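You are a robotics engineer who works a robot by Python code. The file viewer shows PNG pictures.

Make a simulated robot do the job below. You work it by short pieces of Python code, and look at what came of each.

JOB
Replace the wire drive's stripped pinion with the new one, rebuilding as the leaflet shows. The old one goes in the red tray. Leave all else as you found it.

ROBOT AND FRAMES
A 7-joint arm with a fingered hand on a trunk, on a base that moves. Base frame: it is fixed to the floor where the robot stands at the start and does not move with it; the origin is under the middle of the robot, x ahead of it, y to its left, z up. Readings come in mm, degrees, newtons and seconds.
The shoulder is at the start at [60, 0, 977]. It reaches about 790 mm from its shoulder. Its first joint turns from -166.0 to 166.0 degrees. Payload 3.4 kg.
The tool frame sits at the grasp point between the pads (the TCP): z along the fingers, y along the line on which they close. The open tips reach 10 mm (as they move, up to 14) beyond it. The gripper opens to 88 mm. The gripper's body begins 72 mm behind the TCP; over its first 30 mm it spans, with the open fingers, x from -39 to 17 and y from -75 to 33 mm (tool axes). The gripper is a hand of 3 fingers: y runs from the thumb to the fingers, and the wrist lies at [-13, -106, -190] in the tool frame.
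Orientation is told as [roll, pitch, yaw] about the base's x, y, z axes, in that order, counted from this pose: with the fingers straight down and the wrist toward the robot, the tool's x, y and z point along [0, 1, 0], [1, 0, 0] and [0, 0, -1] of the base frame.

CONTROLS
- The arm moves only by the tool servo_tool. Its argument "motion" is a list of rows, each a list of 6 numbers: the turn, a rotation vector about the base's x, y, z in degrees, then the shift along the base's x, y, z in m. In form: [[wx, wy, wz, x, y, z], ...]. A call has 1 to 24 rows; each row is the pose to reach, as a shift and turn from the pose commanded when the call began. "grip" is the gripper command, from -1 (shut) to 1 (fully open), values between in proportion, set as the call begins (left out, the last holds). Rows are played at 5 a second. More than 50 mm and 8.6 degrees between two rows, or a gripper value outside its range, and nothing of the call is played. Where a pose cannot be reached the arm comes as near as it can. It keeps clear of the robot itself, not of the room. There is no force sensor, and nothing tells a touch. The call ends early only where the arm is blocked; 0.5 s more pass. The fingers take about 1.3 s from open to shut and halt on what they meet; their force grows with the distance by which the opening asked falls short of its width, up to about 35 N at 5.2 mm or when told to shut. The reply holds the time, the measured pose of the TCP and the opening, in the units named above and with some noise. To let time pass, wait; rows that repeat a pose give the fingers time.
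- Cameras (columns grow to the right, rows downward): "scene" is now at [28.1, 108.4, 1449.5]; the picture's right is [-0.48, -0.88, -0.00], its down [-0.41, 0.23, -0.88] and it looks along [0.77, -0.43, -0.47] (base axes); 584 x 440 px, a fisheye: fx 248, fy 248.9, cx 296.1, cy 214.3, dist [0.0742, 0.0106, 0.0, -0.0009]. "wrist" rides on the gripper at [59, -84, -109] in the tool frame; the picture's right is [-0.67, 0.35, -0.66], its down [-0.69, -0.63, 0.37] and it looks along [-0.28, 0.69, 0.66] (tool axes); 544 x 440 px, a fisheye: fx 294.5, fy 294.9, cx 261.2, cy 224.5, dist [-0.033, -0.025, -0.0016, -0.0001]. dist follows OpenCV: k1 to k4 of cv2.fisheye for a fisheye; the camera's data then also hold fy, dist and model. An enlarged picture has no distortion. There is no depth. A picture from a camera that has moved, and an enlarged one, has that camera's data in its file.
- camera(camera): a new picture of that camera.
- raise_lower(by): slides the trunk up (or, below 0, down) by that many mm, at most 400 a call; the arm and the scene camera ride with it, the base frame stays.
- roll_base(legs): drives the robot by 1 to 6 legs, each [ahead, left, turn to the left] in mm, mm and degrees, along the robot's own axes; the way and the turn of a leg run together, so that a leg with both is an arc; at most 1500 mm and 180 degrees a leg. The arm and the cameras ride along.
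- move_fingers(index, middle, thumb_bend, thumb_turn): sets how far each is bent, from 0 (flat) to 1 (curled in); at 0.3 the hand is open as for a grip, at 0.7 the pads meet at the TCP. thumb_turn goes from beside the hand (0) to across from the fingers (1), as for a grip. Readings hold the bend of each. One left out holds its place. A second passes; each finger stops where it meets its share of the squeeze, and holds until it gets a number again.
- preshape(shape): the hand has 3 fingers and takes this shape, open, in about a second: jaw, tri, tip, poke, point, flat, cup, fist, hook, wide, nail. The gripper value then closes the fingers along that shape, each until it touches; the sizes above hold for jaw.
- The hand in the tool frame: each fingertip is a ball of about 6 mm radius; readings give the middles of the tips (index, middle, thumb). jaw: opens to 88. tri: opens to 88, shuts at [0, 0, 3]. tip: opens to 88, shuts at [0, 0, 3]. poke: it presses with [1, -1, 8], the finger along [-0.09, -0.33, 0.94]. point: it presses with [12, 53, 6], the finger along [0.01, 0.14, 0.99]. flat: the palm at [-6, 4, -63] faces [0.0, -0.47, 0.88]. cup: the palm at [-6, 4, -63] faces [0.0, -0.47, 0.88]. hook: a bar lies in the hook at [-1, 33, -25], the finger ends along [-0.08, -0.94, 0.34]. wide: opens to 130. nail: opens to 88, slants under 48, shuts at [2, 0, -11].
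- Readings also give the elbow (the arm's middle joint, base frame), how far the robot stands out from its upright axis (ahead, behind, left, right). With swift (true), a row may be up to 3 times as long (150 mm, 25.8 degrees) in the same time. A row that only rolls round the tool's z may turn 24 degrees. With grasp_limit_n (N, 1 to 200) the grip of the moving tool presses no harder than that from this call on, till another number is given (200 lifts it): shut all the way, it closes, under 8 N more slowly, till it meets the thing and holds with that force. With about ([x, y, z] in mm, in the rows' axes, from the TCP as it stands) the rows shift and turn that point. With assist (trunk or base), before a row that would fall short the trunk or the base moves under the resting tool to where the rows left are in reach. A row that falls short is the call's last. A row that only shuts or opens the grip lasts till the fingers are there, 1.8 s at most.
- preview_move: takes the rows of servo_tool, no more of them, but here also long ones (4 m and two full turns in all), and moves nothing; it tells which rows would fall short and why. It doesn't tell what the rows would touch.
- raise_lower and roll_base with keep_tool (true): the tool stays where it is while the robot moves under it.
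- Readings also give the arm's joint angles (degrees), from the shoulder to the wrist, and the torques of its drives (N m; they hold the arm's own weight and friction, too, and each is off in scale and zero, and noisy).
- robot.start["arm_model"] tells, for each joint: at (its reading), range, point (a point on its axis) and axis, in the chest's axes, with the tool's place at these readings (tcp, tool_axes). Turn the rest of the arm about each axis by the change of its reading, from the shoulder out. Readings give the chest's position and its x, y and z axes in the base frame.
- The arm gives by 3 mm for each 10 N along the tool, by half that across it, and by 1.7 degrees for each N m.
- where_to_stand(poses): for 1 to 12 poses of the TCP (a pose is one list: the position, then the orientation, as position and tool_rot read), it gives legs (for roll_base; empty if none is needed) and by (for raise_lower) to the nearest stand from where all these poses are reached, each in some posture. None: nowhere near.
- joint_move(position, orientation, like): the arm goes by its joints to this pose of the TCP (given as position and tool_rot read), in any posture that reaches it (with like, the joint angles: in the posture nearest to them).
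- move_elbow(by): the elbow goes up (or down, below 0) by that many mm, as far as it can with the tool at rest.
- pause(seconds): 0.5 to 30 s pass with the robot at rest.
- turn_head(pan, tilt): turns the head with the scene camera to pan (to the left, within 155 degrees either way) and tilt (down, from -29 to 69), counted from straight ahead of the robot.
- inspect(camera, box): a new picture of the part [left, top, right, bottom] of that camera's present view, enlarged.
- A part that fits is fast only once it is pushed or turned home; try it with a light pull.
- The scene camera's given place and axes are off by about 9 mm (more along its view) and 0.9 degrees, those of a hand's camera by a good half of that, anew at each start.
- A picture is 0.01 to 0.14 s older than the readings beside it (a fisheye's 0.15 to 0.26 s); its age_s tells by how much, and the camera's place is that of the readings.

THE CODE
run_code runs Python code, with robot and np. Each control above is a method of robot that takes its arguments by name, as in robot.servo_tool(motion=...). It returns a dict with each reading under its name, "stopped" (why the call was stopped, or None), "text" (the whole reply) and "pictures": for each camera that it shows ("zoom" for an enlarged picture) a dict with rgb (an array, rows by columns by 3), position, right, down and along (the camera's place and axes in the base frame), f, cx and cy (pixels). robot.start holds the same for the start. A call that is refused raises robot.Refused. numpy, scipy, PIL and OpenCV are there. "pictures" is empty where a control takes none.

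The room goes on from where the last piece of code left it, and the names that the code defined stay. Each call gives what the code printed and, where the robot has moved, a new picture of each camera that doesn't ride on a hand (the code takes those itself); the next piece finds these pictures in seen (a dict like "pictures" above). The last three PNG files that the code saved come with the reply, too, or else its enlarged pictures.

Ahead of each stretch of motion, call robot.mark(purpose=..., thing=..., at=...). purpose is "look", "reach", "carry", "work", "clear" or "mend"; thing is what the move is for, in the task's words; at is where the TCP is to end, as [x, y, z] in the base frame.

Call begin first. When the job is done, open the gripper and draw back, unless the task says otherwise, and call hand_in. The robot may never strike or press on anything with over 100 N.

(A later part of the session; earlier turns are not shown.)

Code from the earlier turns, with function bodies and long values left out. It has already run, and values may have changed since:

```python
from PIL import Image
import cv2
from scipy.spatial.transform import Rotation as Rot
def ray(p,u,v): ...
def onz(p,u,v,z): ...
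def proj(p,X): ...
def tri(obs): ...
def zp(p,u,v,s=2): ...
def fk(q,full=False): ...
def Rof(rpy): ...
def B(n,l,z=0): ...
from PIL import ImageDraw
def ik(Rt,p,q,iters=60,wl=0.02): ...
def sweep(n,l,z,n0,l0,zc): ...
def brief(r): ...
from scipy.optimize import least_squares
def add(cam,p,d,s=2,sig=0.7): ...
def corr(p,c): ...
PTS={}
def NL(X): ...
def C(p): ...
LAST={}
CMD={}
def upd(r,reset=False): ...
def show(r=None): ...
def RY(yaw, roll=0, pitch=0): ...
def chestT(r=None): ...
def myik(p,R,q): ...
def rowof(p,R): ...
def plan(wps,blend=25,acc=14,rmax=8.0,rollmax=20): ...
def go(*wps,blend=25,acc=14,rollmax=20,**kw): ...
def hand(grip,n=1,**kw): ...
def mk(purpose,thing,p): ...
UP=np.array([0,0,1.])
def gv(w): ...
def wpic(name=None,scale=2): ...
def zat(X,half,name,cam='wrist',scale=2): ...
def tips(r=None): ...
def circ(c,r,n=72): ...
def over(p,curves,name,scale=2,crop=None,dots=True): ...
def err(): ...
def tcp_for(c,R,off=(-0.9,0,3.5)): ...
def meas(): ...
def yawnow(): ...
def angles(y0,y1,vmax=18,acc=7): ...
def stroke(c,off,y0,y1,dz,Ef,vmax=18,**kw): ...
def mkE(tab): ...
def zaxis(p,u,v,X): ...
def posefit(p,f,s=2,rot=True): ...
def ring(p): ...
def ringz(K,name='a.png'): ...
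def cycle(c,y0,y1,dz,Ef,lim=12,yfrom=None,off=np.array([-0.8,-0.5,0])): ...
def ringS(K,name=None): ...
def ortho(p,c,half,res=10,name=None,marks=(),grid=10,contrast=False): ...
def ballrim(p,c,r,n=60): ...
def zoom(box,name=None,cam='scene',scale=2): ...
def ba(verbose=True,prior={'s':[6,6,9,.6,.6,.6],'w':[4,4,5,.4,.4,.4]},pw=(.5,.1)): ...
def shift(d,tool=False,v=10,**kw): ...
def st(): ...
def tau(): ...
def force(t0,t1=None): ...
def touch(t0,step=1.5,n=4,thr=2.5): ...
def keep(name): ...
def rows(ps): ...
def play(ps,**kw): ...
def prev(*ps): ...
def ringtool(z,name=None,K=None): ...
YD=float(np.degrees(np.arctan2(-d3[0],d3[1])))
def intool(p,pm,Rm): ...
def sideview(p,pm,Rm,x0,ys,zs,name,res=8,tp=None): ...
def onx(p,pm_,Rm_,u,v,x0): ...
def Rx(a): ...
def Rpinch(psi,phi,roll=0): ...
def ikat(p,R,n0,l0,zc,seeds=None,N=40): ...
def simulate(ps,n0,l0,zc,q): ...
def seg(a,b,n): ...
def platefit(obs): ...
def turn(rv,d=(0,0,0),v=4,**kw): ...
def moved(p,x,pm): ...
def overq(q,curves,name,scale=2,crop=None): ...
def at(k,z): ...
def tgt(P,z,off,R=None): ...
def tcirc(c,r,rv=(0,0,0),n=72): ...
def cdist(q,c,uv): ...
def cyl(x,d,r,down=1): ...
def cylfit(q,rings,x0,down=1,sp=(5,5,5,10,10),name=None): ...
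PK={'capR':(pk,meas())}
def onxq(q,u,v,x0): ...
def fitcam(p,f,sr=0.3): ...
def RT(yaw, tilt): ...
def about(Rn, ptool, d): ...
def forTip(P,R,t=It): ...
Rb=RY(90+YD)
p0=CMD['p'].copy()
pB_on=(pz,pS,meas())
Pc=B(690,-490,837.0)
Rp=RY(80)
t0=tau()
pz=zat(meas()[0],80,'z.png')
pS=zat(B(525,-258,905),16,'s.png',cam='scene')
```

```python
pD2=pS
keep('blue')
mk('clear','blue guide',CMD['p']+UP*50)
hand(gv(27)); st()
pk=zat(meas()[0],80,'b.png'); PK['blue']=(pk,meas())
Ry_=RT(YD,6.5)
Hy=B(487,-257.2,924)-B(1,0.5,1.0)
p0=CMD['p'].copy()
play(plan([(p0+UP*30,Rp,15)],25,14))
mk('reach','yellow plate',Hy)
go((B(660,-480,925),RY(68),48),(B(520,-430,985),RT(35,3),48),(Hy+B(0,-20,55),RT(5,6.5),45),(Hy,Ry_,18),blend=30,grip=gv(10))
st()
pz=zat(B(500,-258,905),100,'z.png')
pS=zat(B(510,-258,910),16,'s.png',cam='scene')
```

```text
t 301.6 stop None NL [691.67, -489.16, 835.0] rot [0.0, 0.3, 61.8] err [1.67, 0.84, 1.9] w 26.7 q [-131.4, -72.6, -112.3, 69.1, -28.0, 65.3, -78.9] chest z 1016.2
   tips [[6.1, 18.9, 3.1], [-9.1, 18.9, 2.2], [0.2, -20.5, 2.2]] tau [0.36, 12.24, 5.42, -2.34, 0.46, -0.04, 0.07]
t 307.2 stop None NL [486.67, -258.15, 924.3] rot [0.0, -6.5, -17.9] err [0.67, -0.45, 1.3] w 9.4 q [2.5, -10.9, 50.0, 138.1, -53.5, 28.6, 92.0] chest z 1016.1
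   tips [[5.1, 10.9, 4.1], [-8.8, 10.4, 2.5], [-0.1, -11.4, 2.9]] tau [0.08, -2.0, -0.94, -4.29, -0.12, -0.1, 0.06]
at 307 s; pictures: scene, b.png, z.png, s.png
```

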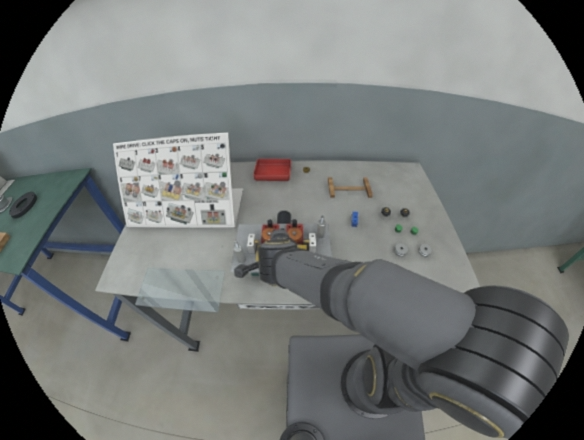

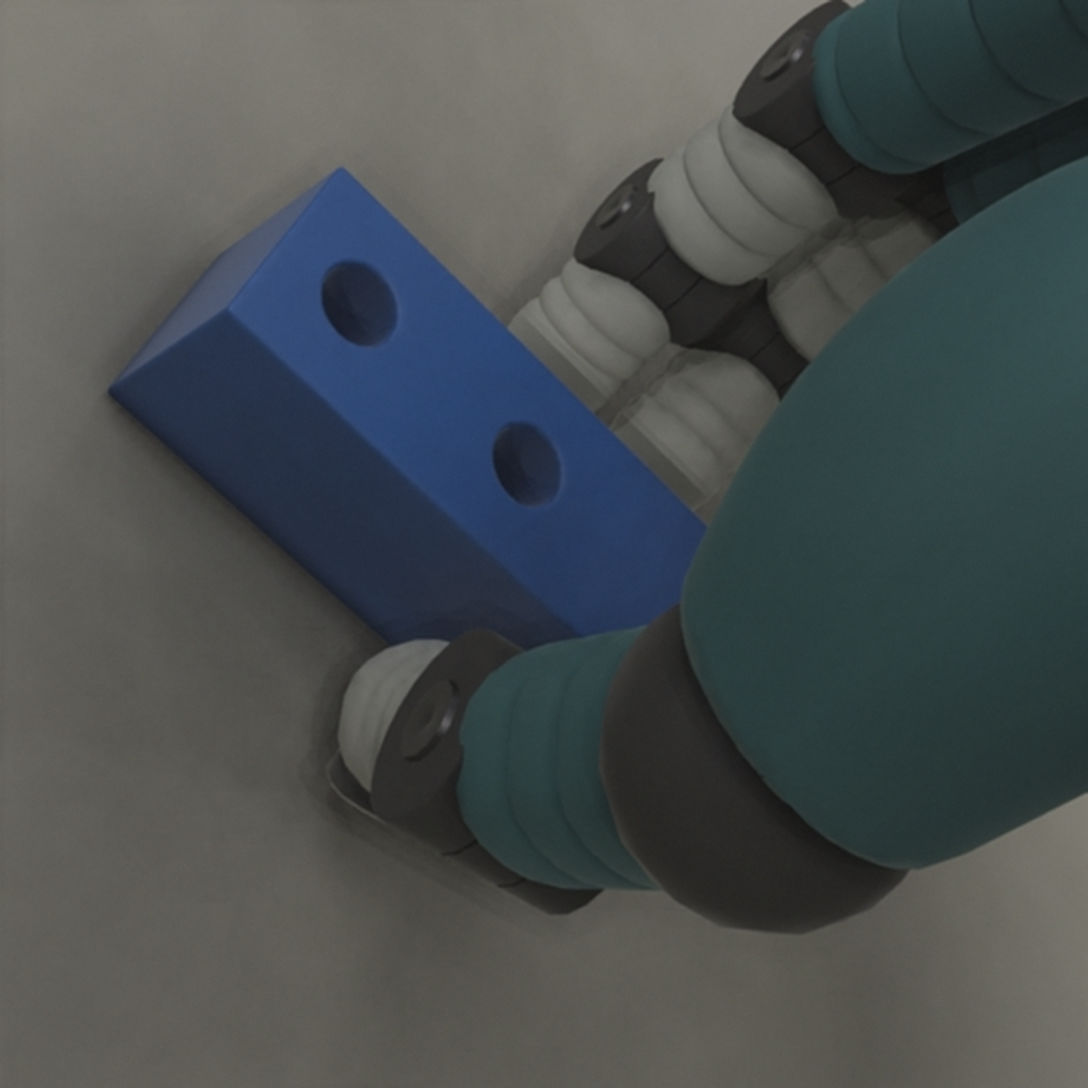

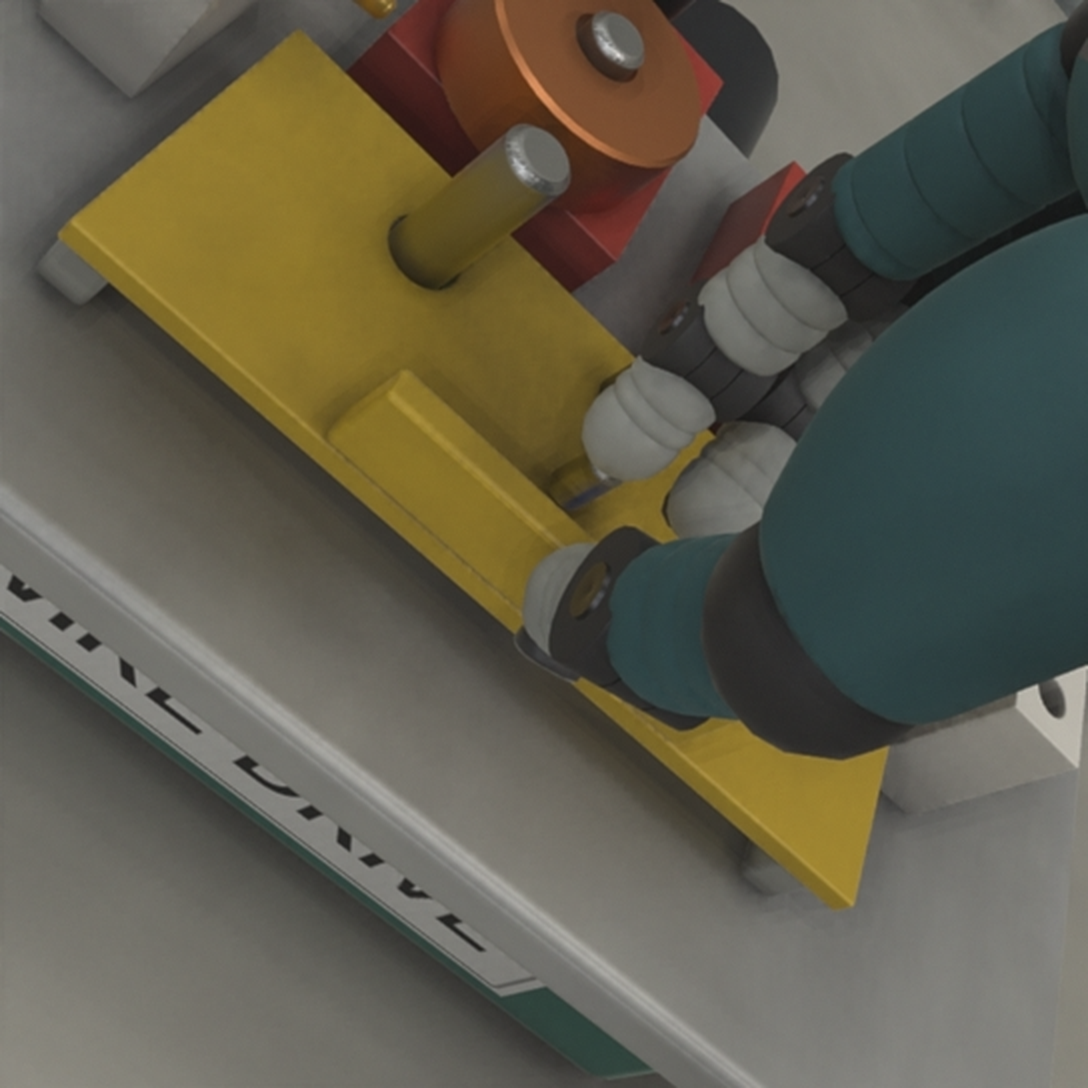

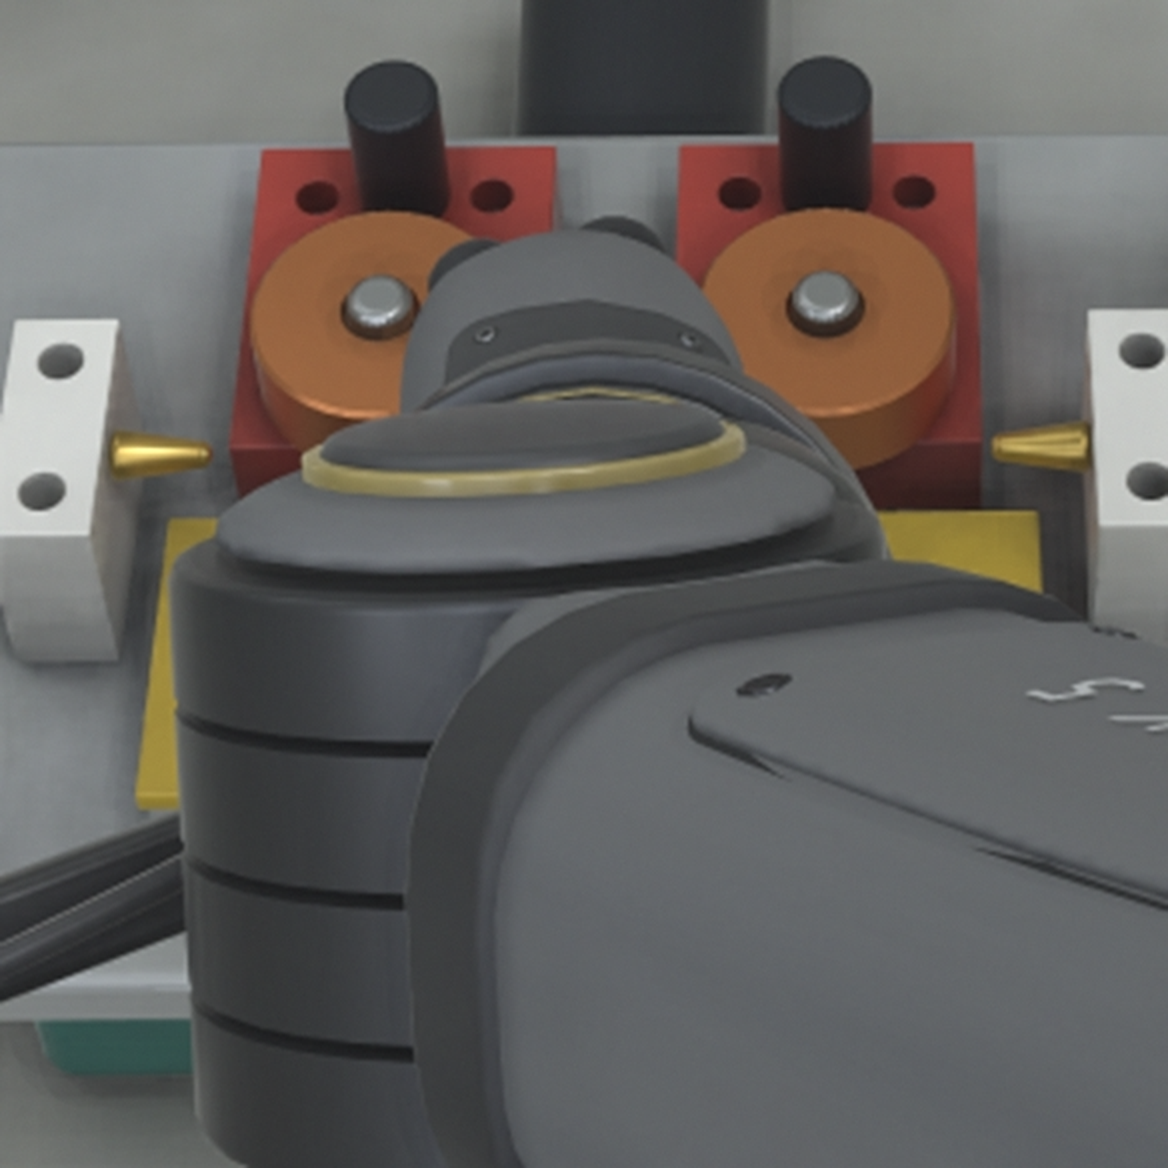

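```python
fw={'yBL':(300,30),'yFL':(70,226),'yFR':(851,904),'shL':(542,156),'pL':(620,37),'wR1':(1051,698),'lipTBL':(407,369)}
x=posefit(pz,fw); pm,Rm=meas(); Rt=Rot.from_rotvec(np.radians(x[3:])).as_matrix()@Rm; pt=pm+x[:3]
print('tips true',[NL(pt+Rt@np.array(t)) for t in LAST['fingertips']],NL(pt))
# pins of the yellow plate
pzb,pSb,_=pB_on
qa,s_=fitcam(pzb,{'shR':(406,767),'shL':(712,295),'pR':(680,1013),'rRL':(842,1066),'wL1':(845,154),'yFL':(534,61),'yBL':(766,289)}); print(np.round(s_.fun,1))
fD2={'wL1':(36,547),'wL2':(55,417),'wR2':(1137,406),'wR1':(1146,537),'rRR':(909,247),'rRL':(735,249),'rLL':(312,253),'rBR':(968,199),'shL':(351,551),'shR':(820,547),'pL':(375,353),'pR':(822,349),'yBL':(164,575),'yBR':(1033,567),'yFL':(132,851),'yFR':(1044,845)}
qb,s_=fitcam(pD2,fD2); print(np.round(s_.fun,1))
for k,(a,b) in {'yp1':((415,459),(588,693)),'yp2':((538,563),(593,586))}.items():
    X=tri([zp(qa,*a),zp(qb,*b)]); PTS[k]=X[0]; print(k,NL(X[0]),X[1])
```

```text
true-reading [-0.21, 0.14, -0.5] [0.03, 0.33, -0.08] res [-0.3, -0.4, -0.3, -0.8, -0.4, 0.7, 0.3, 0.9, 0.0, 1.2, 0.5, -1.5, 0.2, -0.1]
tips true [array([ 497.7, -252.8,  920.9]), array([ 497.1, -266.7,  922.4]), array([ 475.4, -258.2,  919.7])] [ 486.5 -258.   923.8]
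[-0.1 -0.4  0.1  1.9 -0.3 -0.8  0.6  0.5  0.7  0.5 -1.  -1.3  0.1 -0.2  0.1 -0.1 -0.5  0.3  0.2 -0.2]
[ 0.2 -0.7  0.1 -0.6  0.1 -0.  -0.4 -0.5  0.  -0.4 -0.1 -0.5  0.5 -0.3  0.4  0.3  0.6  0.2 -0.2  0.5 -0.4  1.2 -0.8  0.6  0.1 -0.3  0.4 -0.1 -0.5  1.   0.1
 -0.5 -0.7 -0.4 -0.2 -0.   0.  -0.1]
yp1 [ 505.1 -258.1  906.3] [0.04, 0.04]
yp2 [ 523.8 -258.   906.5] [0.03, 0.03]
at 307 s; pictures: none, as the robot has not moved
```

```python
t0=tau()
shift((0.2,0.7,-14.3),v=5); st(); print(force(t0))
hand(-1,grasp_limit_n=25); st(); print(force(t0))
keep('yel_on')
p1=zat(B(500,-258,905),100,'a.png')
mk('carry','yellow plate',B(570,-495,835))
t0=tau()
shift((0,0,10),v=4); st(); print(force(t0))
pz=zat(B(500,-258,905),100,'z.png')
```

```text
t 308.4 stop None NL [486.04, -256.88, 908.3] rot [-0.1, -6.5, -18.0] err [-0.16, 0.12, -0.4] w 9.4 q [5.2, -7.5, 53.7, 138.9, -62.0, 29.0, 100.7] chest z 1016.1
   tips [[5.1, 10.9, 4.1], [-8.8, 10.4, 2.5], [-0.1, -11.4, 2.9]] tau [0.8, -1.27, -0.07, -4.14, -0.29, 0.14, 0.12]
[-0.2  0.4  0.3]
t 309.5 stop None NL [486.39, -256.97, 908.0] rot [-0.1, -6.5, -18.0] err [0.19, 0.03, -0.7] w 0.0 q [5.3, -7.4, 53.7, 138.9, -62.1, 29.1, 100.8] chest z 1016.1
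   tips [[5.8, 4.4, 3.7], [-8.6, 6.1, 2.1], [0.2, -5.8, 1.9]] tau [-0.01, -2.16, 0.03, -4.01, -0.14, 0.0, 0.07]
[ 3.2  0.7 -2.2]
t 310.6 stop None NL [488.09, -257.36, 918.3] rot [-0.1, -6.4, -18.0] err [1.89, -0.36, -0.4] w 0.0 q [3.9, -9.5, 51.6, 138.3, -56.8, 28.7, 95.3] chest z 1017.1
   tips [[5.8, 4.4, 3.7], [-7.5, 6.7, 2.7], [0.0, -4.6, 1.8]] tau [-0.05, -2.19, -0.71, -4.41, -0.12, 0.2, 0.02]
[-0.3  0.9 -1.1]
at 311 s; pictures: scene, a.png, z.png
```

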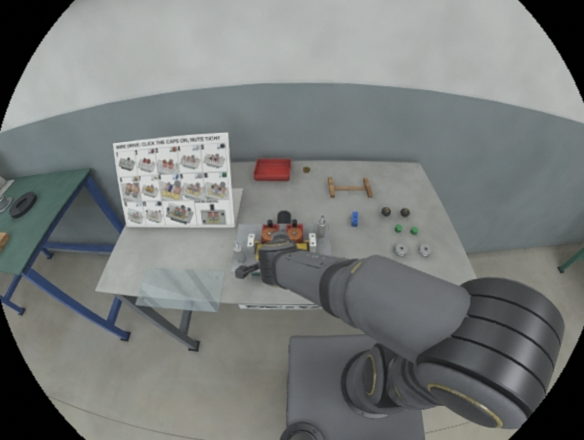

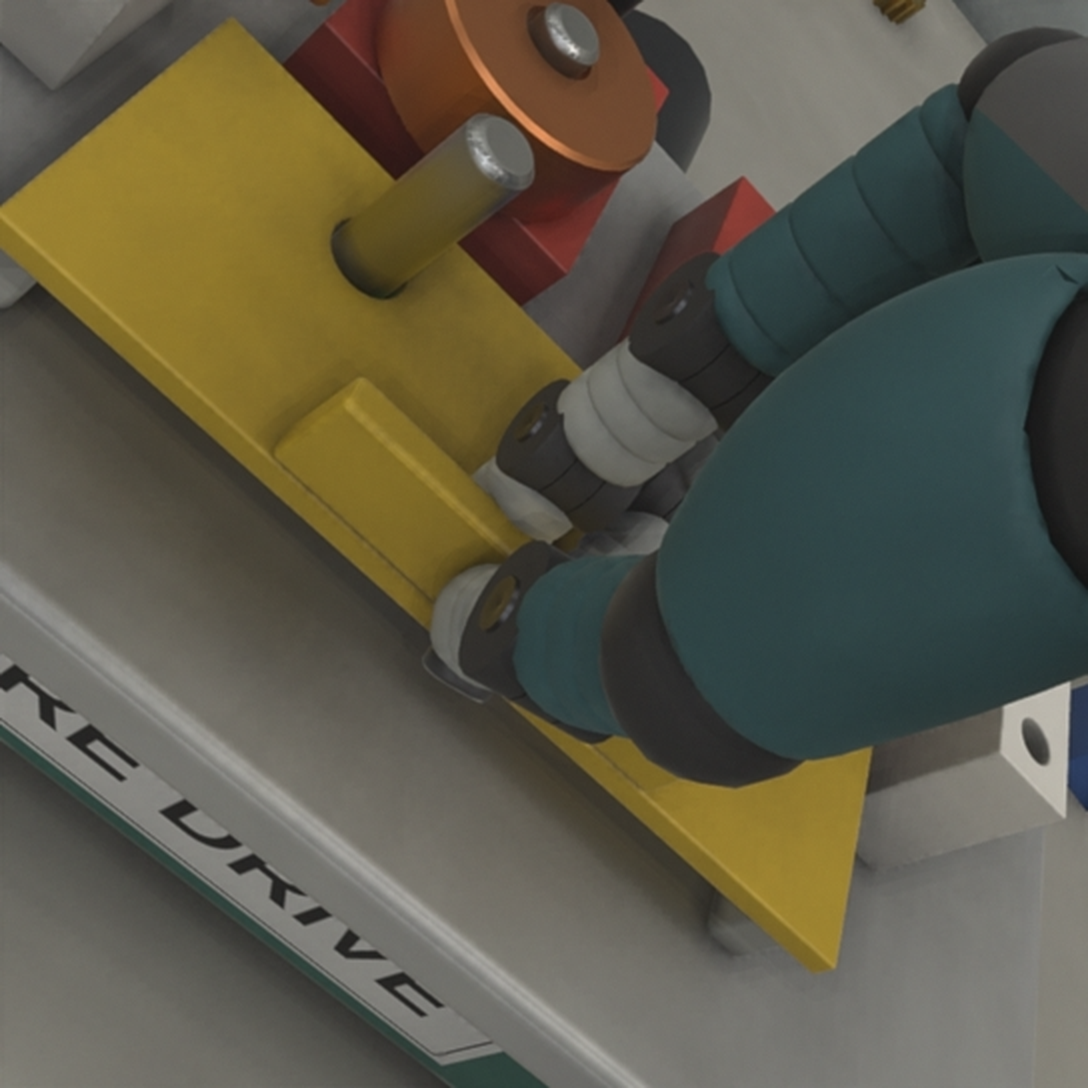

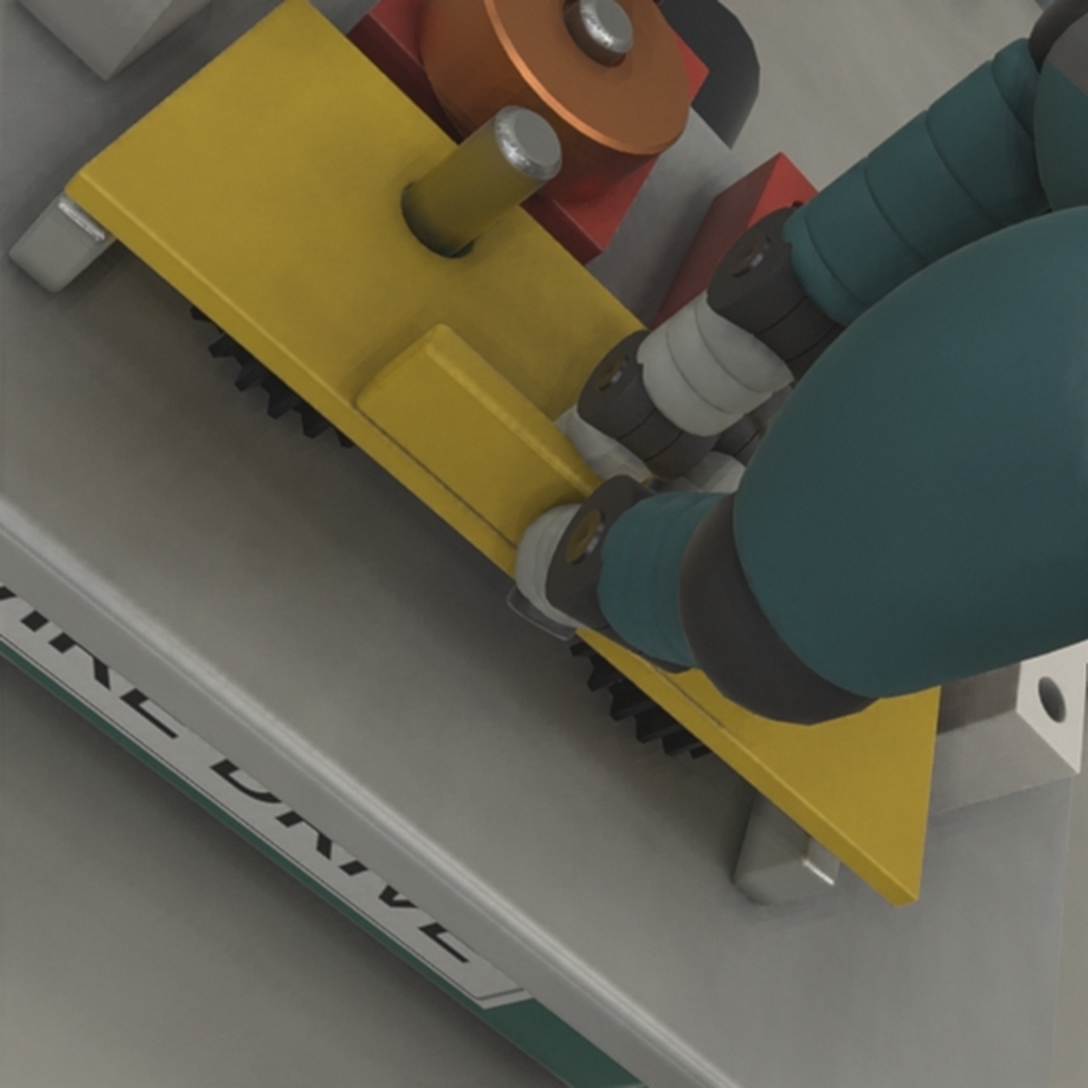

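```python
go((CMD['p']+B(-0.5,0,12),Ry_,5),(CMD['p']+B(-0.5,0,34),Ry_,8),blend=2); st(); print(force(t0))
pz=zat(B(500,-258,930),120,'z.png')
pS=zat(B(510,-258,930),22,'s.png',cam='scene')
```

```text
t 312.4 stop None NL [486.8, -257.26, 952.7] rot [-0.1, -6.5, -17.9] err [1.1, -0.26, 0.0] w 0.0 q [-2.7, -15.2, 43.6, 135.7, -41.9, 30.9, 79.3] chest z 1017.1
   tips [[5.8, 4.4, 3.7], [-7.5, 6.7, 2.7], [0.0, -4.6, 1.8]] tau [0.14, -2.07, -0.99, -5.2, -0.24, -0.08, 0.06]
[-2.5 -0.1 -1. ]
at 312 s; pictures: scene, z.png, s.png
```

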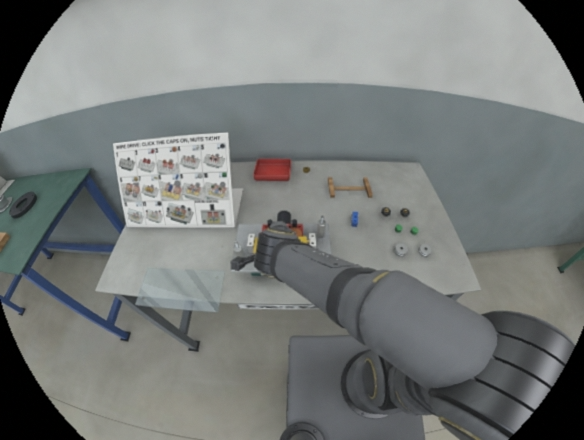

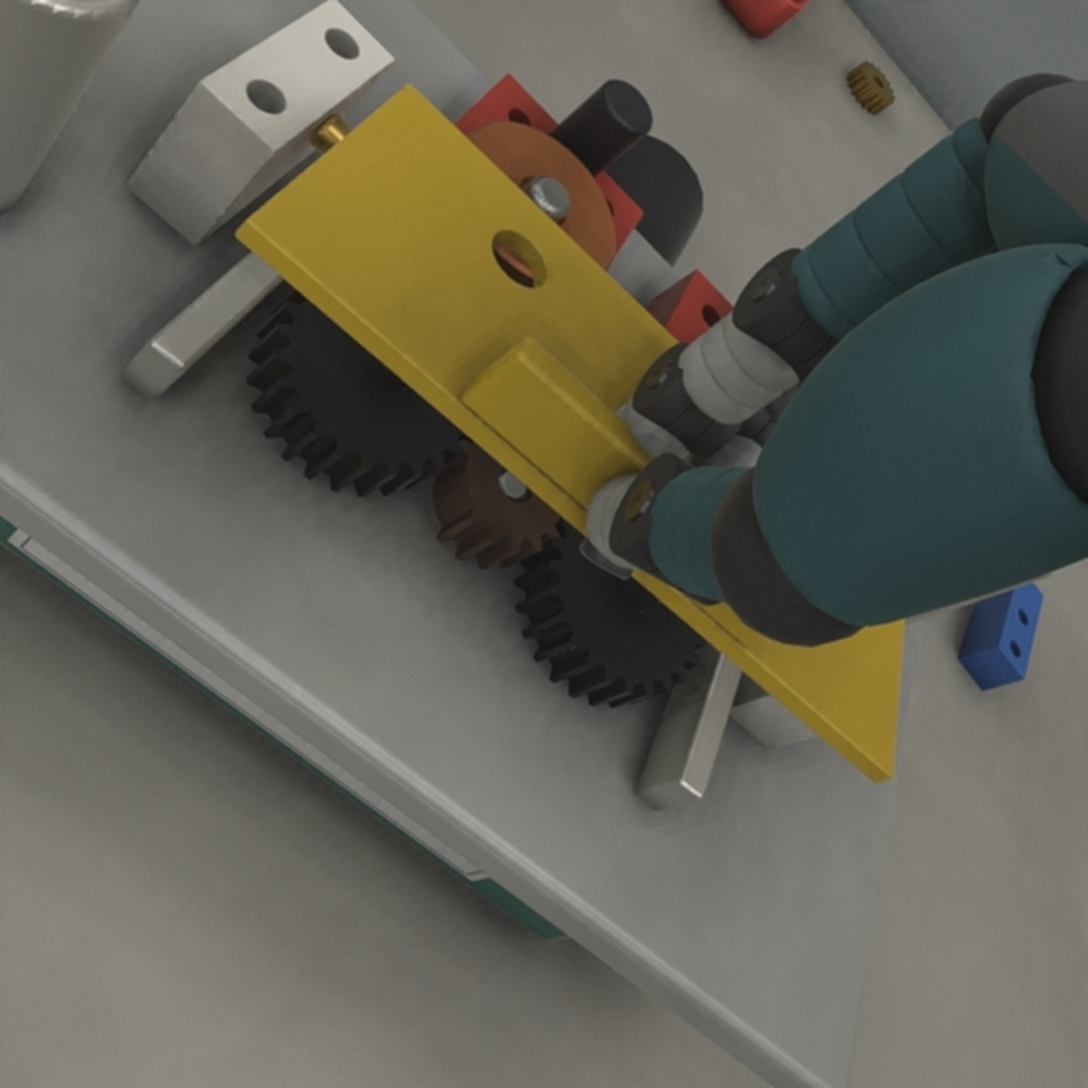

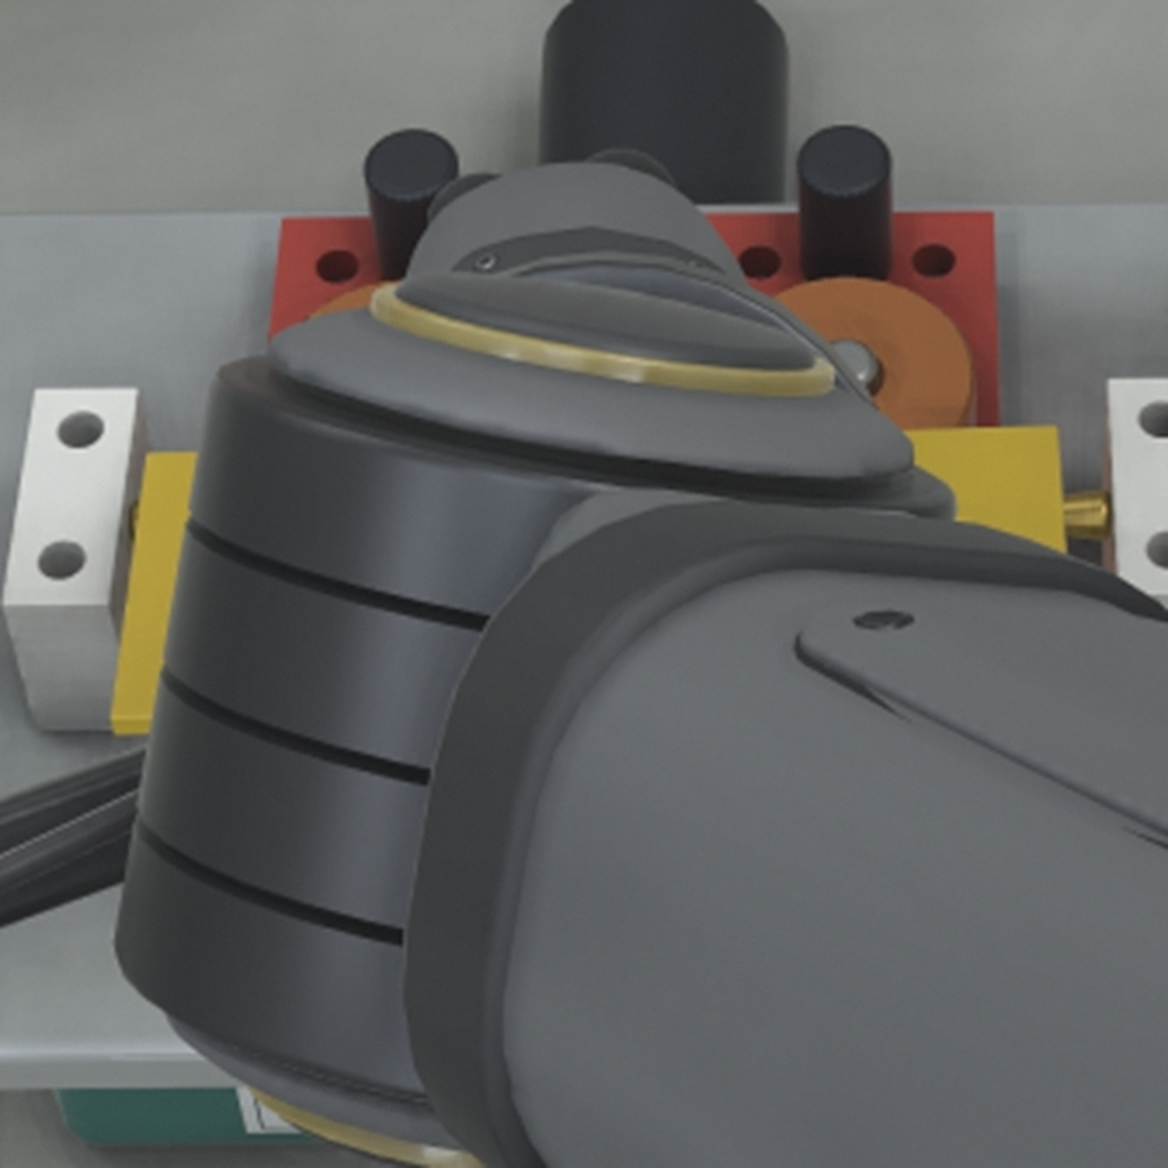

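```python
def rigid(obs,M,c,sp=(50,50,50,20,20,20)):
    def T(x,P): return c+B(*x[:3])+(np.array(P)-c)@Rot.from_rotvec(np.radians(B(*x[3:]))).as_matrix().T
    def res(x): return np.concatenate([(proj(q,T(x,[M[k] for k in f]))*2+.5-np.array(list(f.values()))).ravel() for q,f in obs]+[x/np.array(sp)])
    s=least_squares(res,np.zeros(6)); sd=np.sqrt(np.diag(np.linalg.pinv(s.jac.T@s.jac)))
    print('shift',np.round(s.x[:3],2).tolist(),'rot(n,l,z)',np.round(s.x[3:],2).tolist(),'sd',np.round(sd,2).tolist(),'res',np.round(s.fun[:-6],1).tolist())
    return s.x,(lambda P:T(s.x,P))
MY={k:PTS[k].copy() for k in ('yFL','yFR','yBL','yBR','lipTBL','lipTBR','yp1','yp2')}
MY['hL']=at('capL',896.8); MY['hR']=at('capR',896.8); cY=(MY['hL']+MY['hR'])/2
qW,s_=fitcam(pz,{'wL1':(266,96),'wL2':(342,43),'pL':(549,195),'rRL':(711,316),'rLL':(519,119)}); print(NL(s_.x[:3]),np.round(s_.fun,1))
qS,s_=fitcam(pS,{'wL1':(62,559),'wL2':(80,429),'rLL':(336,266),'rRR':(933,260),'rRL':(759,261),'rBR':(993,212)}); print(NL(s_.x[:3]),np.round(s_.fun,1))
xy,T=rigid([(qW,{'yBL':(410,84),'yFL':(246,222),'yFR':(892,776),'hL':(519,258.5),'lipTBL':(532,337)}),(qS,{'yBL':(147,453),'yBR':(1057,426),'yFL':(112,718)})],MY,cY)
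pY_on=(pz,qW,meas())
```

```text
[-0.8  0.4 -0.3] [-0.  -0.3 -0.3 -0.1  0.5  0.1 -0.4 -0.2  0.2  0.6  0.1  0.2 -0.2 -0.2  0.2 -0.1]
[-0.1 -0.  -0.1] [-0.3  0.1 -0.   0.2  0.6 -0.2 -0.  -0.4 -0.1  0.1 -0.1  0.3 -0.2 -0.1 -0.2 -0.   0.  -0. ]
shift [-2.22, 0.5, 41.06] rot(n,l,z) [-0.63, 5.42, 1.21] sd [0.14, 0.05, 0.16, 0.12, 0.17, 0.1] res [-1.5, -1.3, 0.6, -0.3, -1.8, 1.3, 1.1, -0.1, 0.5, -3.0, 0.1, 0.9, 1.8, -1.0, 1.1, 1.9]
at 312 s; pictures: none, as the robot has not moved
```

```python
Rp=RT(30,11.5); Pc=B(570,-500,835)
W=[(B(505,-280,1000),RT(3,8),40),(B(555,-440,1000),RT(20,10),48),(B(570,-500,920),Rp,48),(Pc,Rp,22)]
ps=plan(W,30,14,rollmax=20)
out=simulate(ps,131.5,-468.2,1017,np.array(LAST['joint angles'])); print(max(q[3] for q,e in out),max(e for q,e in out))
mk('carry','yellow plate',Pc)
play(ps)
st(); t0=tau()
touch(t0,1.5,4,2.0)
pz=zat(meas()[0],120,'z.png')
pS=zat(B(515,-258,890),16,'s.png',cam='scene')
```

```text
139.1542667646672 7.658995653360563e-13
t 315.9 stop None NL [570.75, -499.66, 835.4] rot [0.0, -11.5, 11.6] err [0.75, 0.34, 0.4] w 0.0 q [-88.6, -47.1, -107.5, 134.9, -20.2, 2.9, -46.5] chest z 1016.2
   tips [[6.2, 4.2, 3.4], [-7.5, 6.7, 2.7], [0.0, -4.6, 1.8]] tau [0.56, 6.4, 4.03, -2.23, 0.05, -0.5, 0.06]
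   z 833.9 NL [ 571.9 -500.6] err [ 1.9 -0.6  0.4] F [-0.8 -0.6  3.9] 0.0
at 317 s; pictures: scene, z.png, s.png
```

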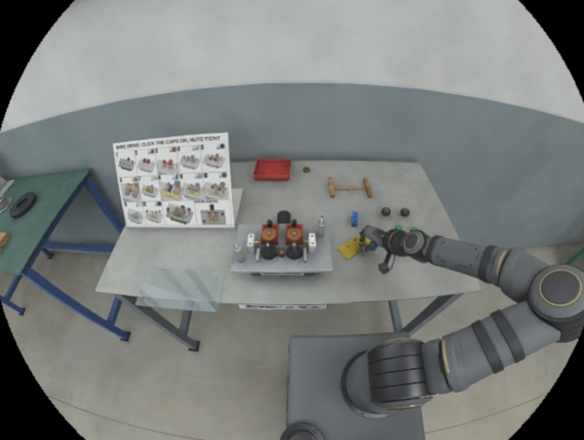

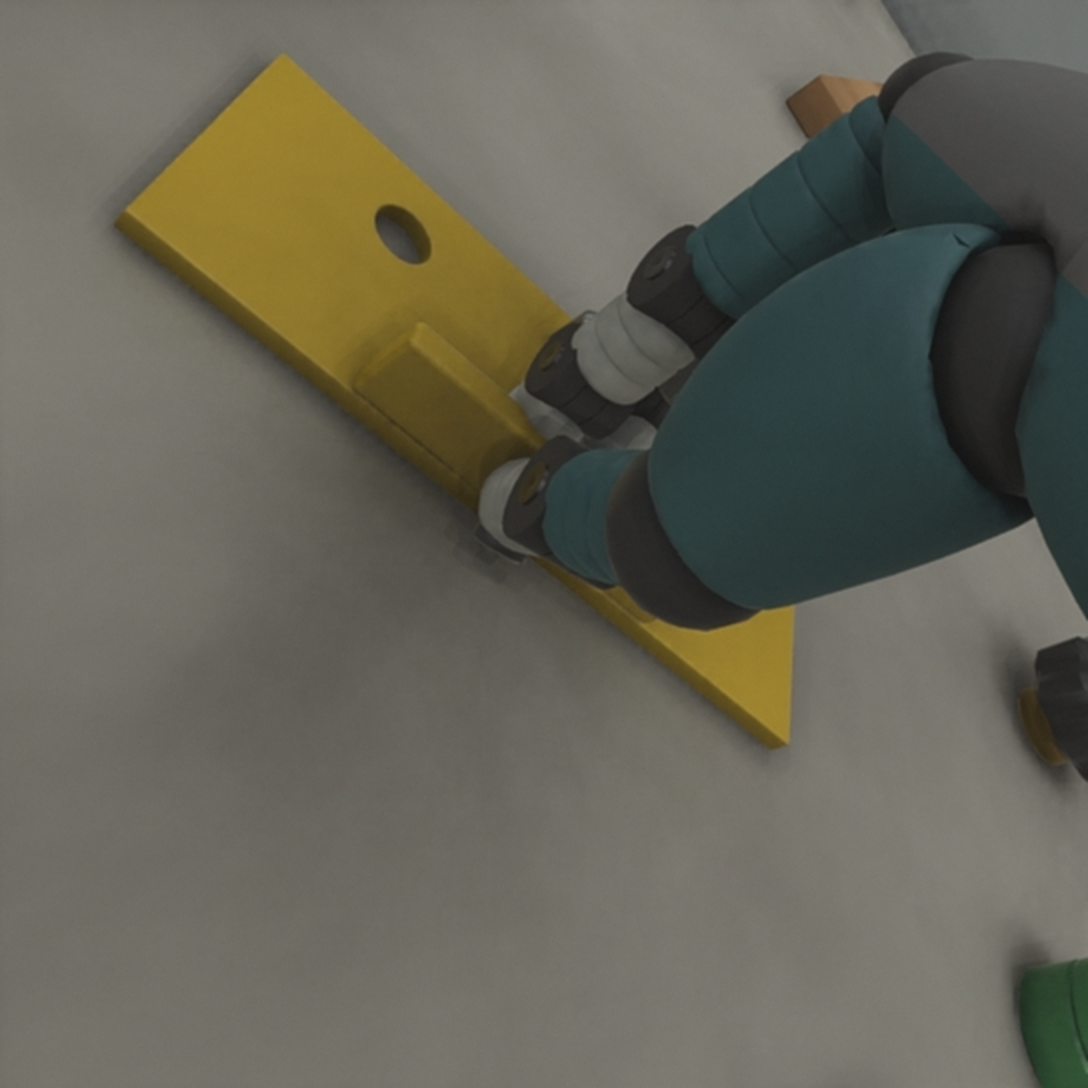

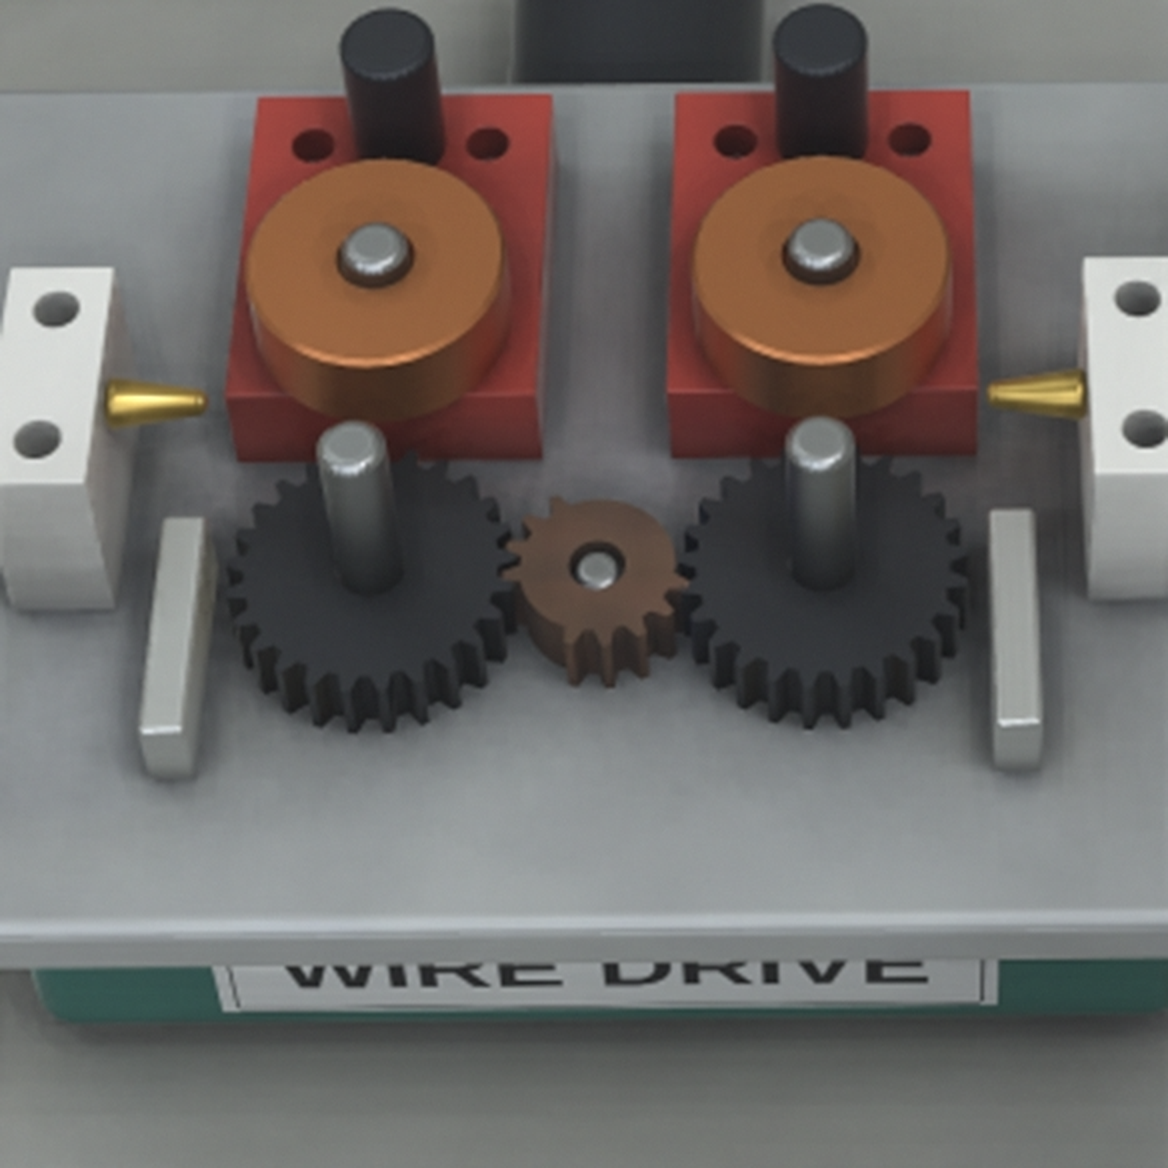

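```python
pG=pS
keep('yel')
mk('clear','yellow plate',CMD['p']+UP*50)
hand(gv(14)); st()
pk=zat(meas()[0],120,'b.png'); PK['yel']=(pk,meas())
go((CMD['p']+UP*60,Rp,25)); st()
fG={'wL1':(37,439),'wL2':(56,309),'wR2':(1137,298),'wR1':(1146,429),'rRR':(909,139),'rRL':(735,141),'rLL':(313,145),'rBR':(968,91),'shL':(352,443),'shR':(821,439),'pL':(376,245),'pR':(822,241)}
qG,s_=fitcam(pG,fG); print(np.round(s_.fun,1))
qW=pY_on[1]
X=tri([zp(qG,597,569),zp(qW,512,485)]); print('pin top',NL(X[0]),X[1])
for nm,(u,v),z in (('redL FR top',(541,392),897),('redR FL top',(666,390),897),('redL FR bot',(542,459),877.5),('redR FL bot',(673,457),877.5),('railL FL',(140,728),893),('railR FR',(1040,720),893)):
    print(nm,NL(onz(*zp(qG,u,v),z)))
c0=(PTS['capL']+PTS['capR'])/2; print(NL(c0))
print('bore top z',zaxis(pG,598,563,c0))
def orthoq(q,c,half,res=10,name=None,marks=(),gam=1.0,grid=0):
    N=int(2*half*res); a=(np.arange(N)-N/2+.5)/res
    U,V=np.meshgrid(a,-a); X=np.array(c)+U.reshape(-1,1)*B(0,-1)+V.reshape(-1,1)*B(1,0)
    uv=proj(q,X).astype(np.float32).reshape(N,N,2)
    im=cv2.remap(q['rgb'],uv[...,0],uv[...,1],cv2.INTER_CUBIC); im=(255*(im/255.)**gam).astype(np.uint8)
    im=Image.fromarray(im); d=ImageDraw.Draw(im)
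    for X,r in marks:
        e=NL(np.array(X)-c); u,v=N/2-e[1]*res-.5,N/2-e[0]*res-.5; d.ellipse([u-r*res,v-r*res,u+r*res,v+r*res],outline='red')
    if name: im.save(name)
    return im
cP=np.r_[c0[:2],889.5]
orthoq(qG,cP,60,10,'o.png',[(cP,13.5),(cP,4),(at('capL',889.5),22.5),(at('capR',889.5),22.5)],0.6)
```

```text
t 318.6 stop None NL [570.63, -500.23, 832.0] rot [0.0, -11.5, 11.6] err [0.63, -0.23, -1.5] w 14.0 q [-89.0, -47.4, -108.1, 134.9, -20.4, 2.5, -46.6] chest z 1016.2
   tips [[5.1, 13.2, 2.4], [-9.5, 12.6, 2.6], [-0.3, -12.4, 1.9]] tau [0.38, 6.23, 3.97, -2.38, 0.06, -0.32, 0.08]
t 320.0 stop None NL [571.73, -499.75, 893.7] rot [0.0, -11.5, 11.6] err [1.73, 0.25, 0.2] w 13.9 q [-78.5, -42.7, -92.7, 134.2, -16.3, 12.0, -42.8] chest z 1016.2
   tips [[5.1, 13.2, 2.4], [-9.5, 12.6, 2.6], [-0.3, -12.4, 1.9]] tau [0.87, 4.52, 4.29, -3.47, 0.17, -0.3, 0.05]
[ 0.1 -0.5 -0.1 -0.4  0.3 -0.1 -0.1 -0.7  0.1 -0.4  0.  -0.5  0.2 -0.2  0.5  0.3  0.5  0.3 -0.4  0.4 -0.6  1.3 -0.5  0.6 -0.6 -0.3 -0.3  0.   0.  -0.1]
pin top [ 517.9 -258.   890.9] [0.15, 0.15]
redL FR top [ 546.3 -248.4  897. ]
redR FL top [ 546.7 -267.6  897. ]
redL FR bot [ 547.4 -247.3  877.5]
redR FL bot [ 547.8 -267.9  877.5]
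railL FL [ 489.2 -192.6  893. ]
railR FR [ 490.6 -323.9  893. ]
[ 519.  -258.   928.7]
bore top z (np.float64(891.2695376882883), np.float64(0.20306191748401967))
at 320 s; pictures: scene, b.png, o.png
```

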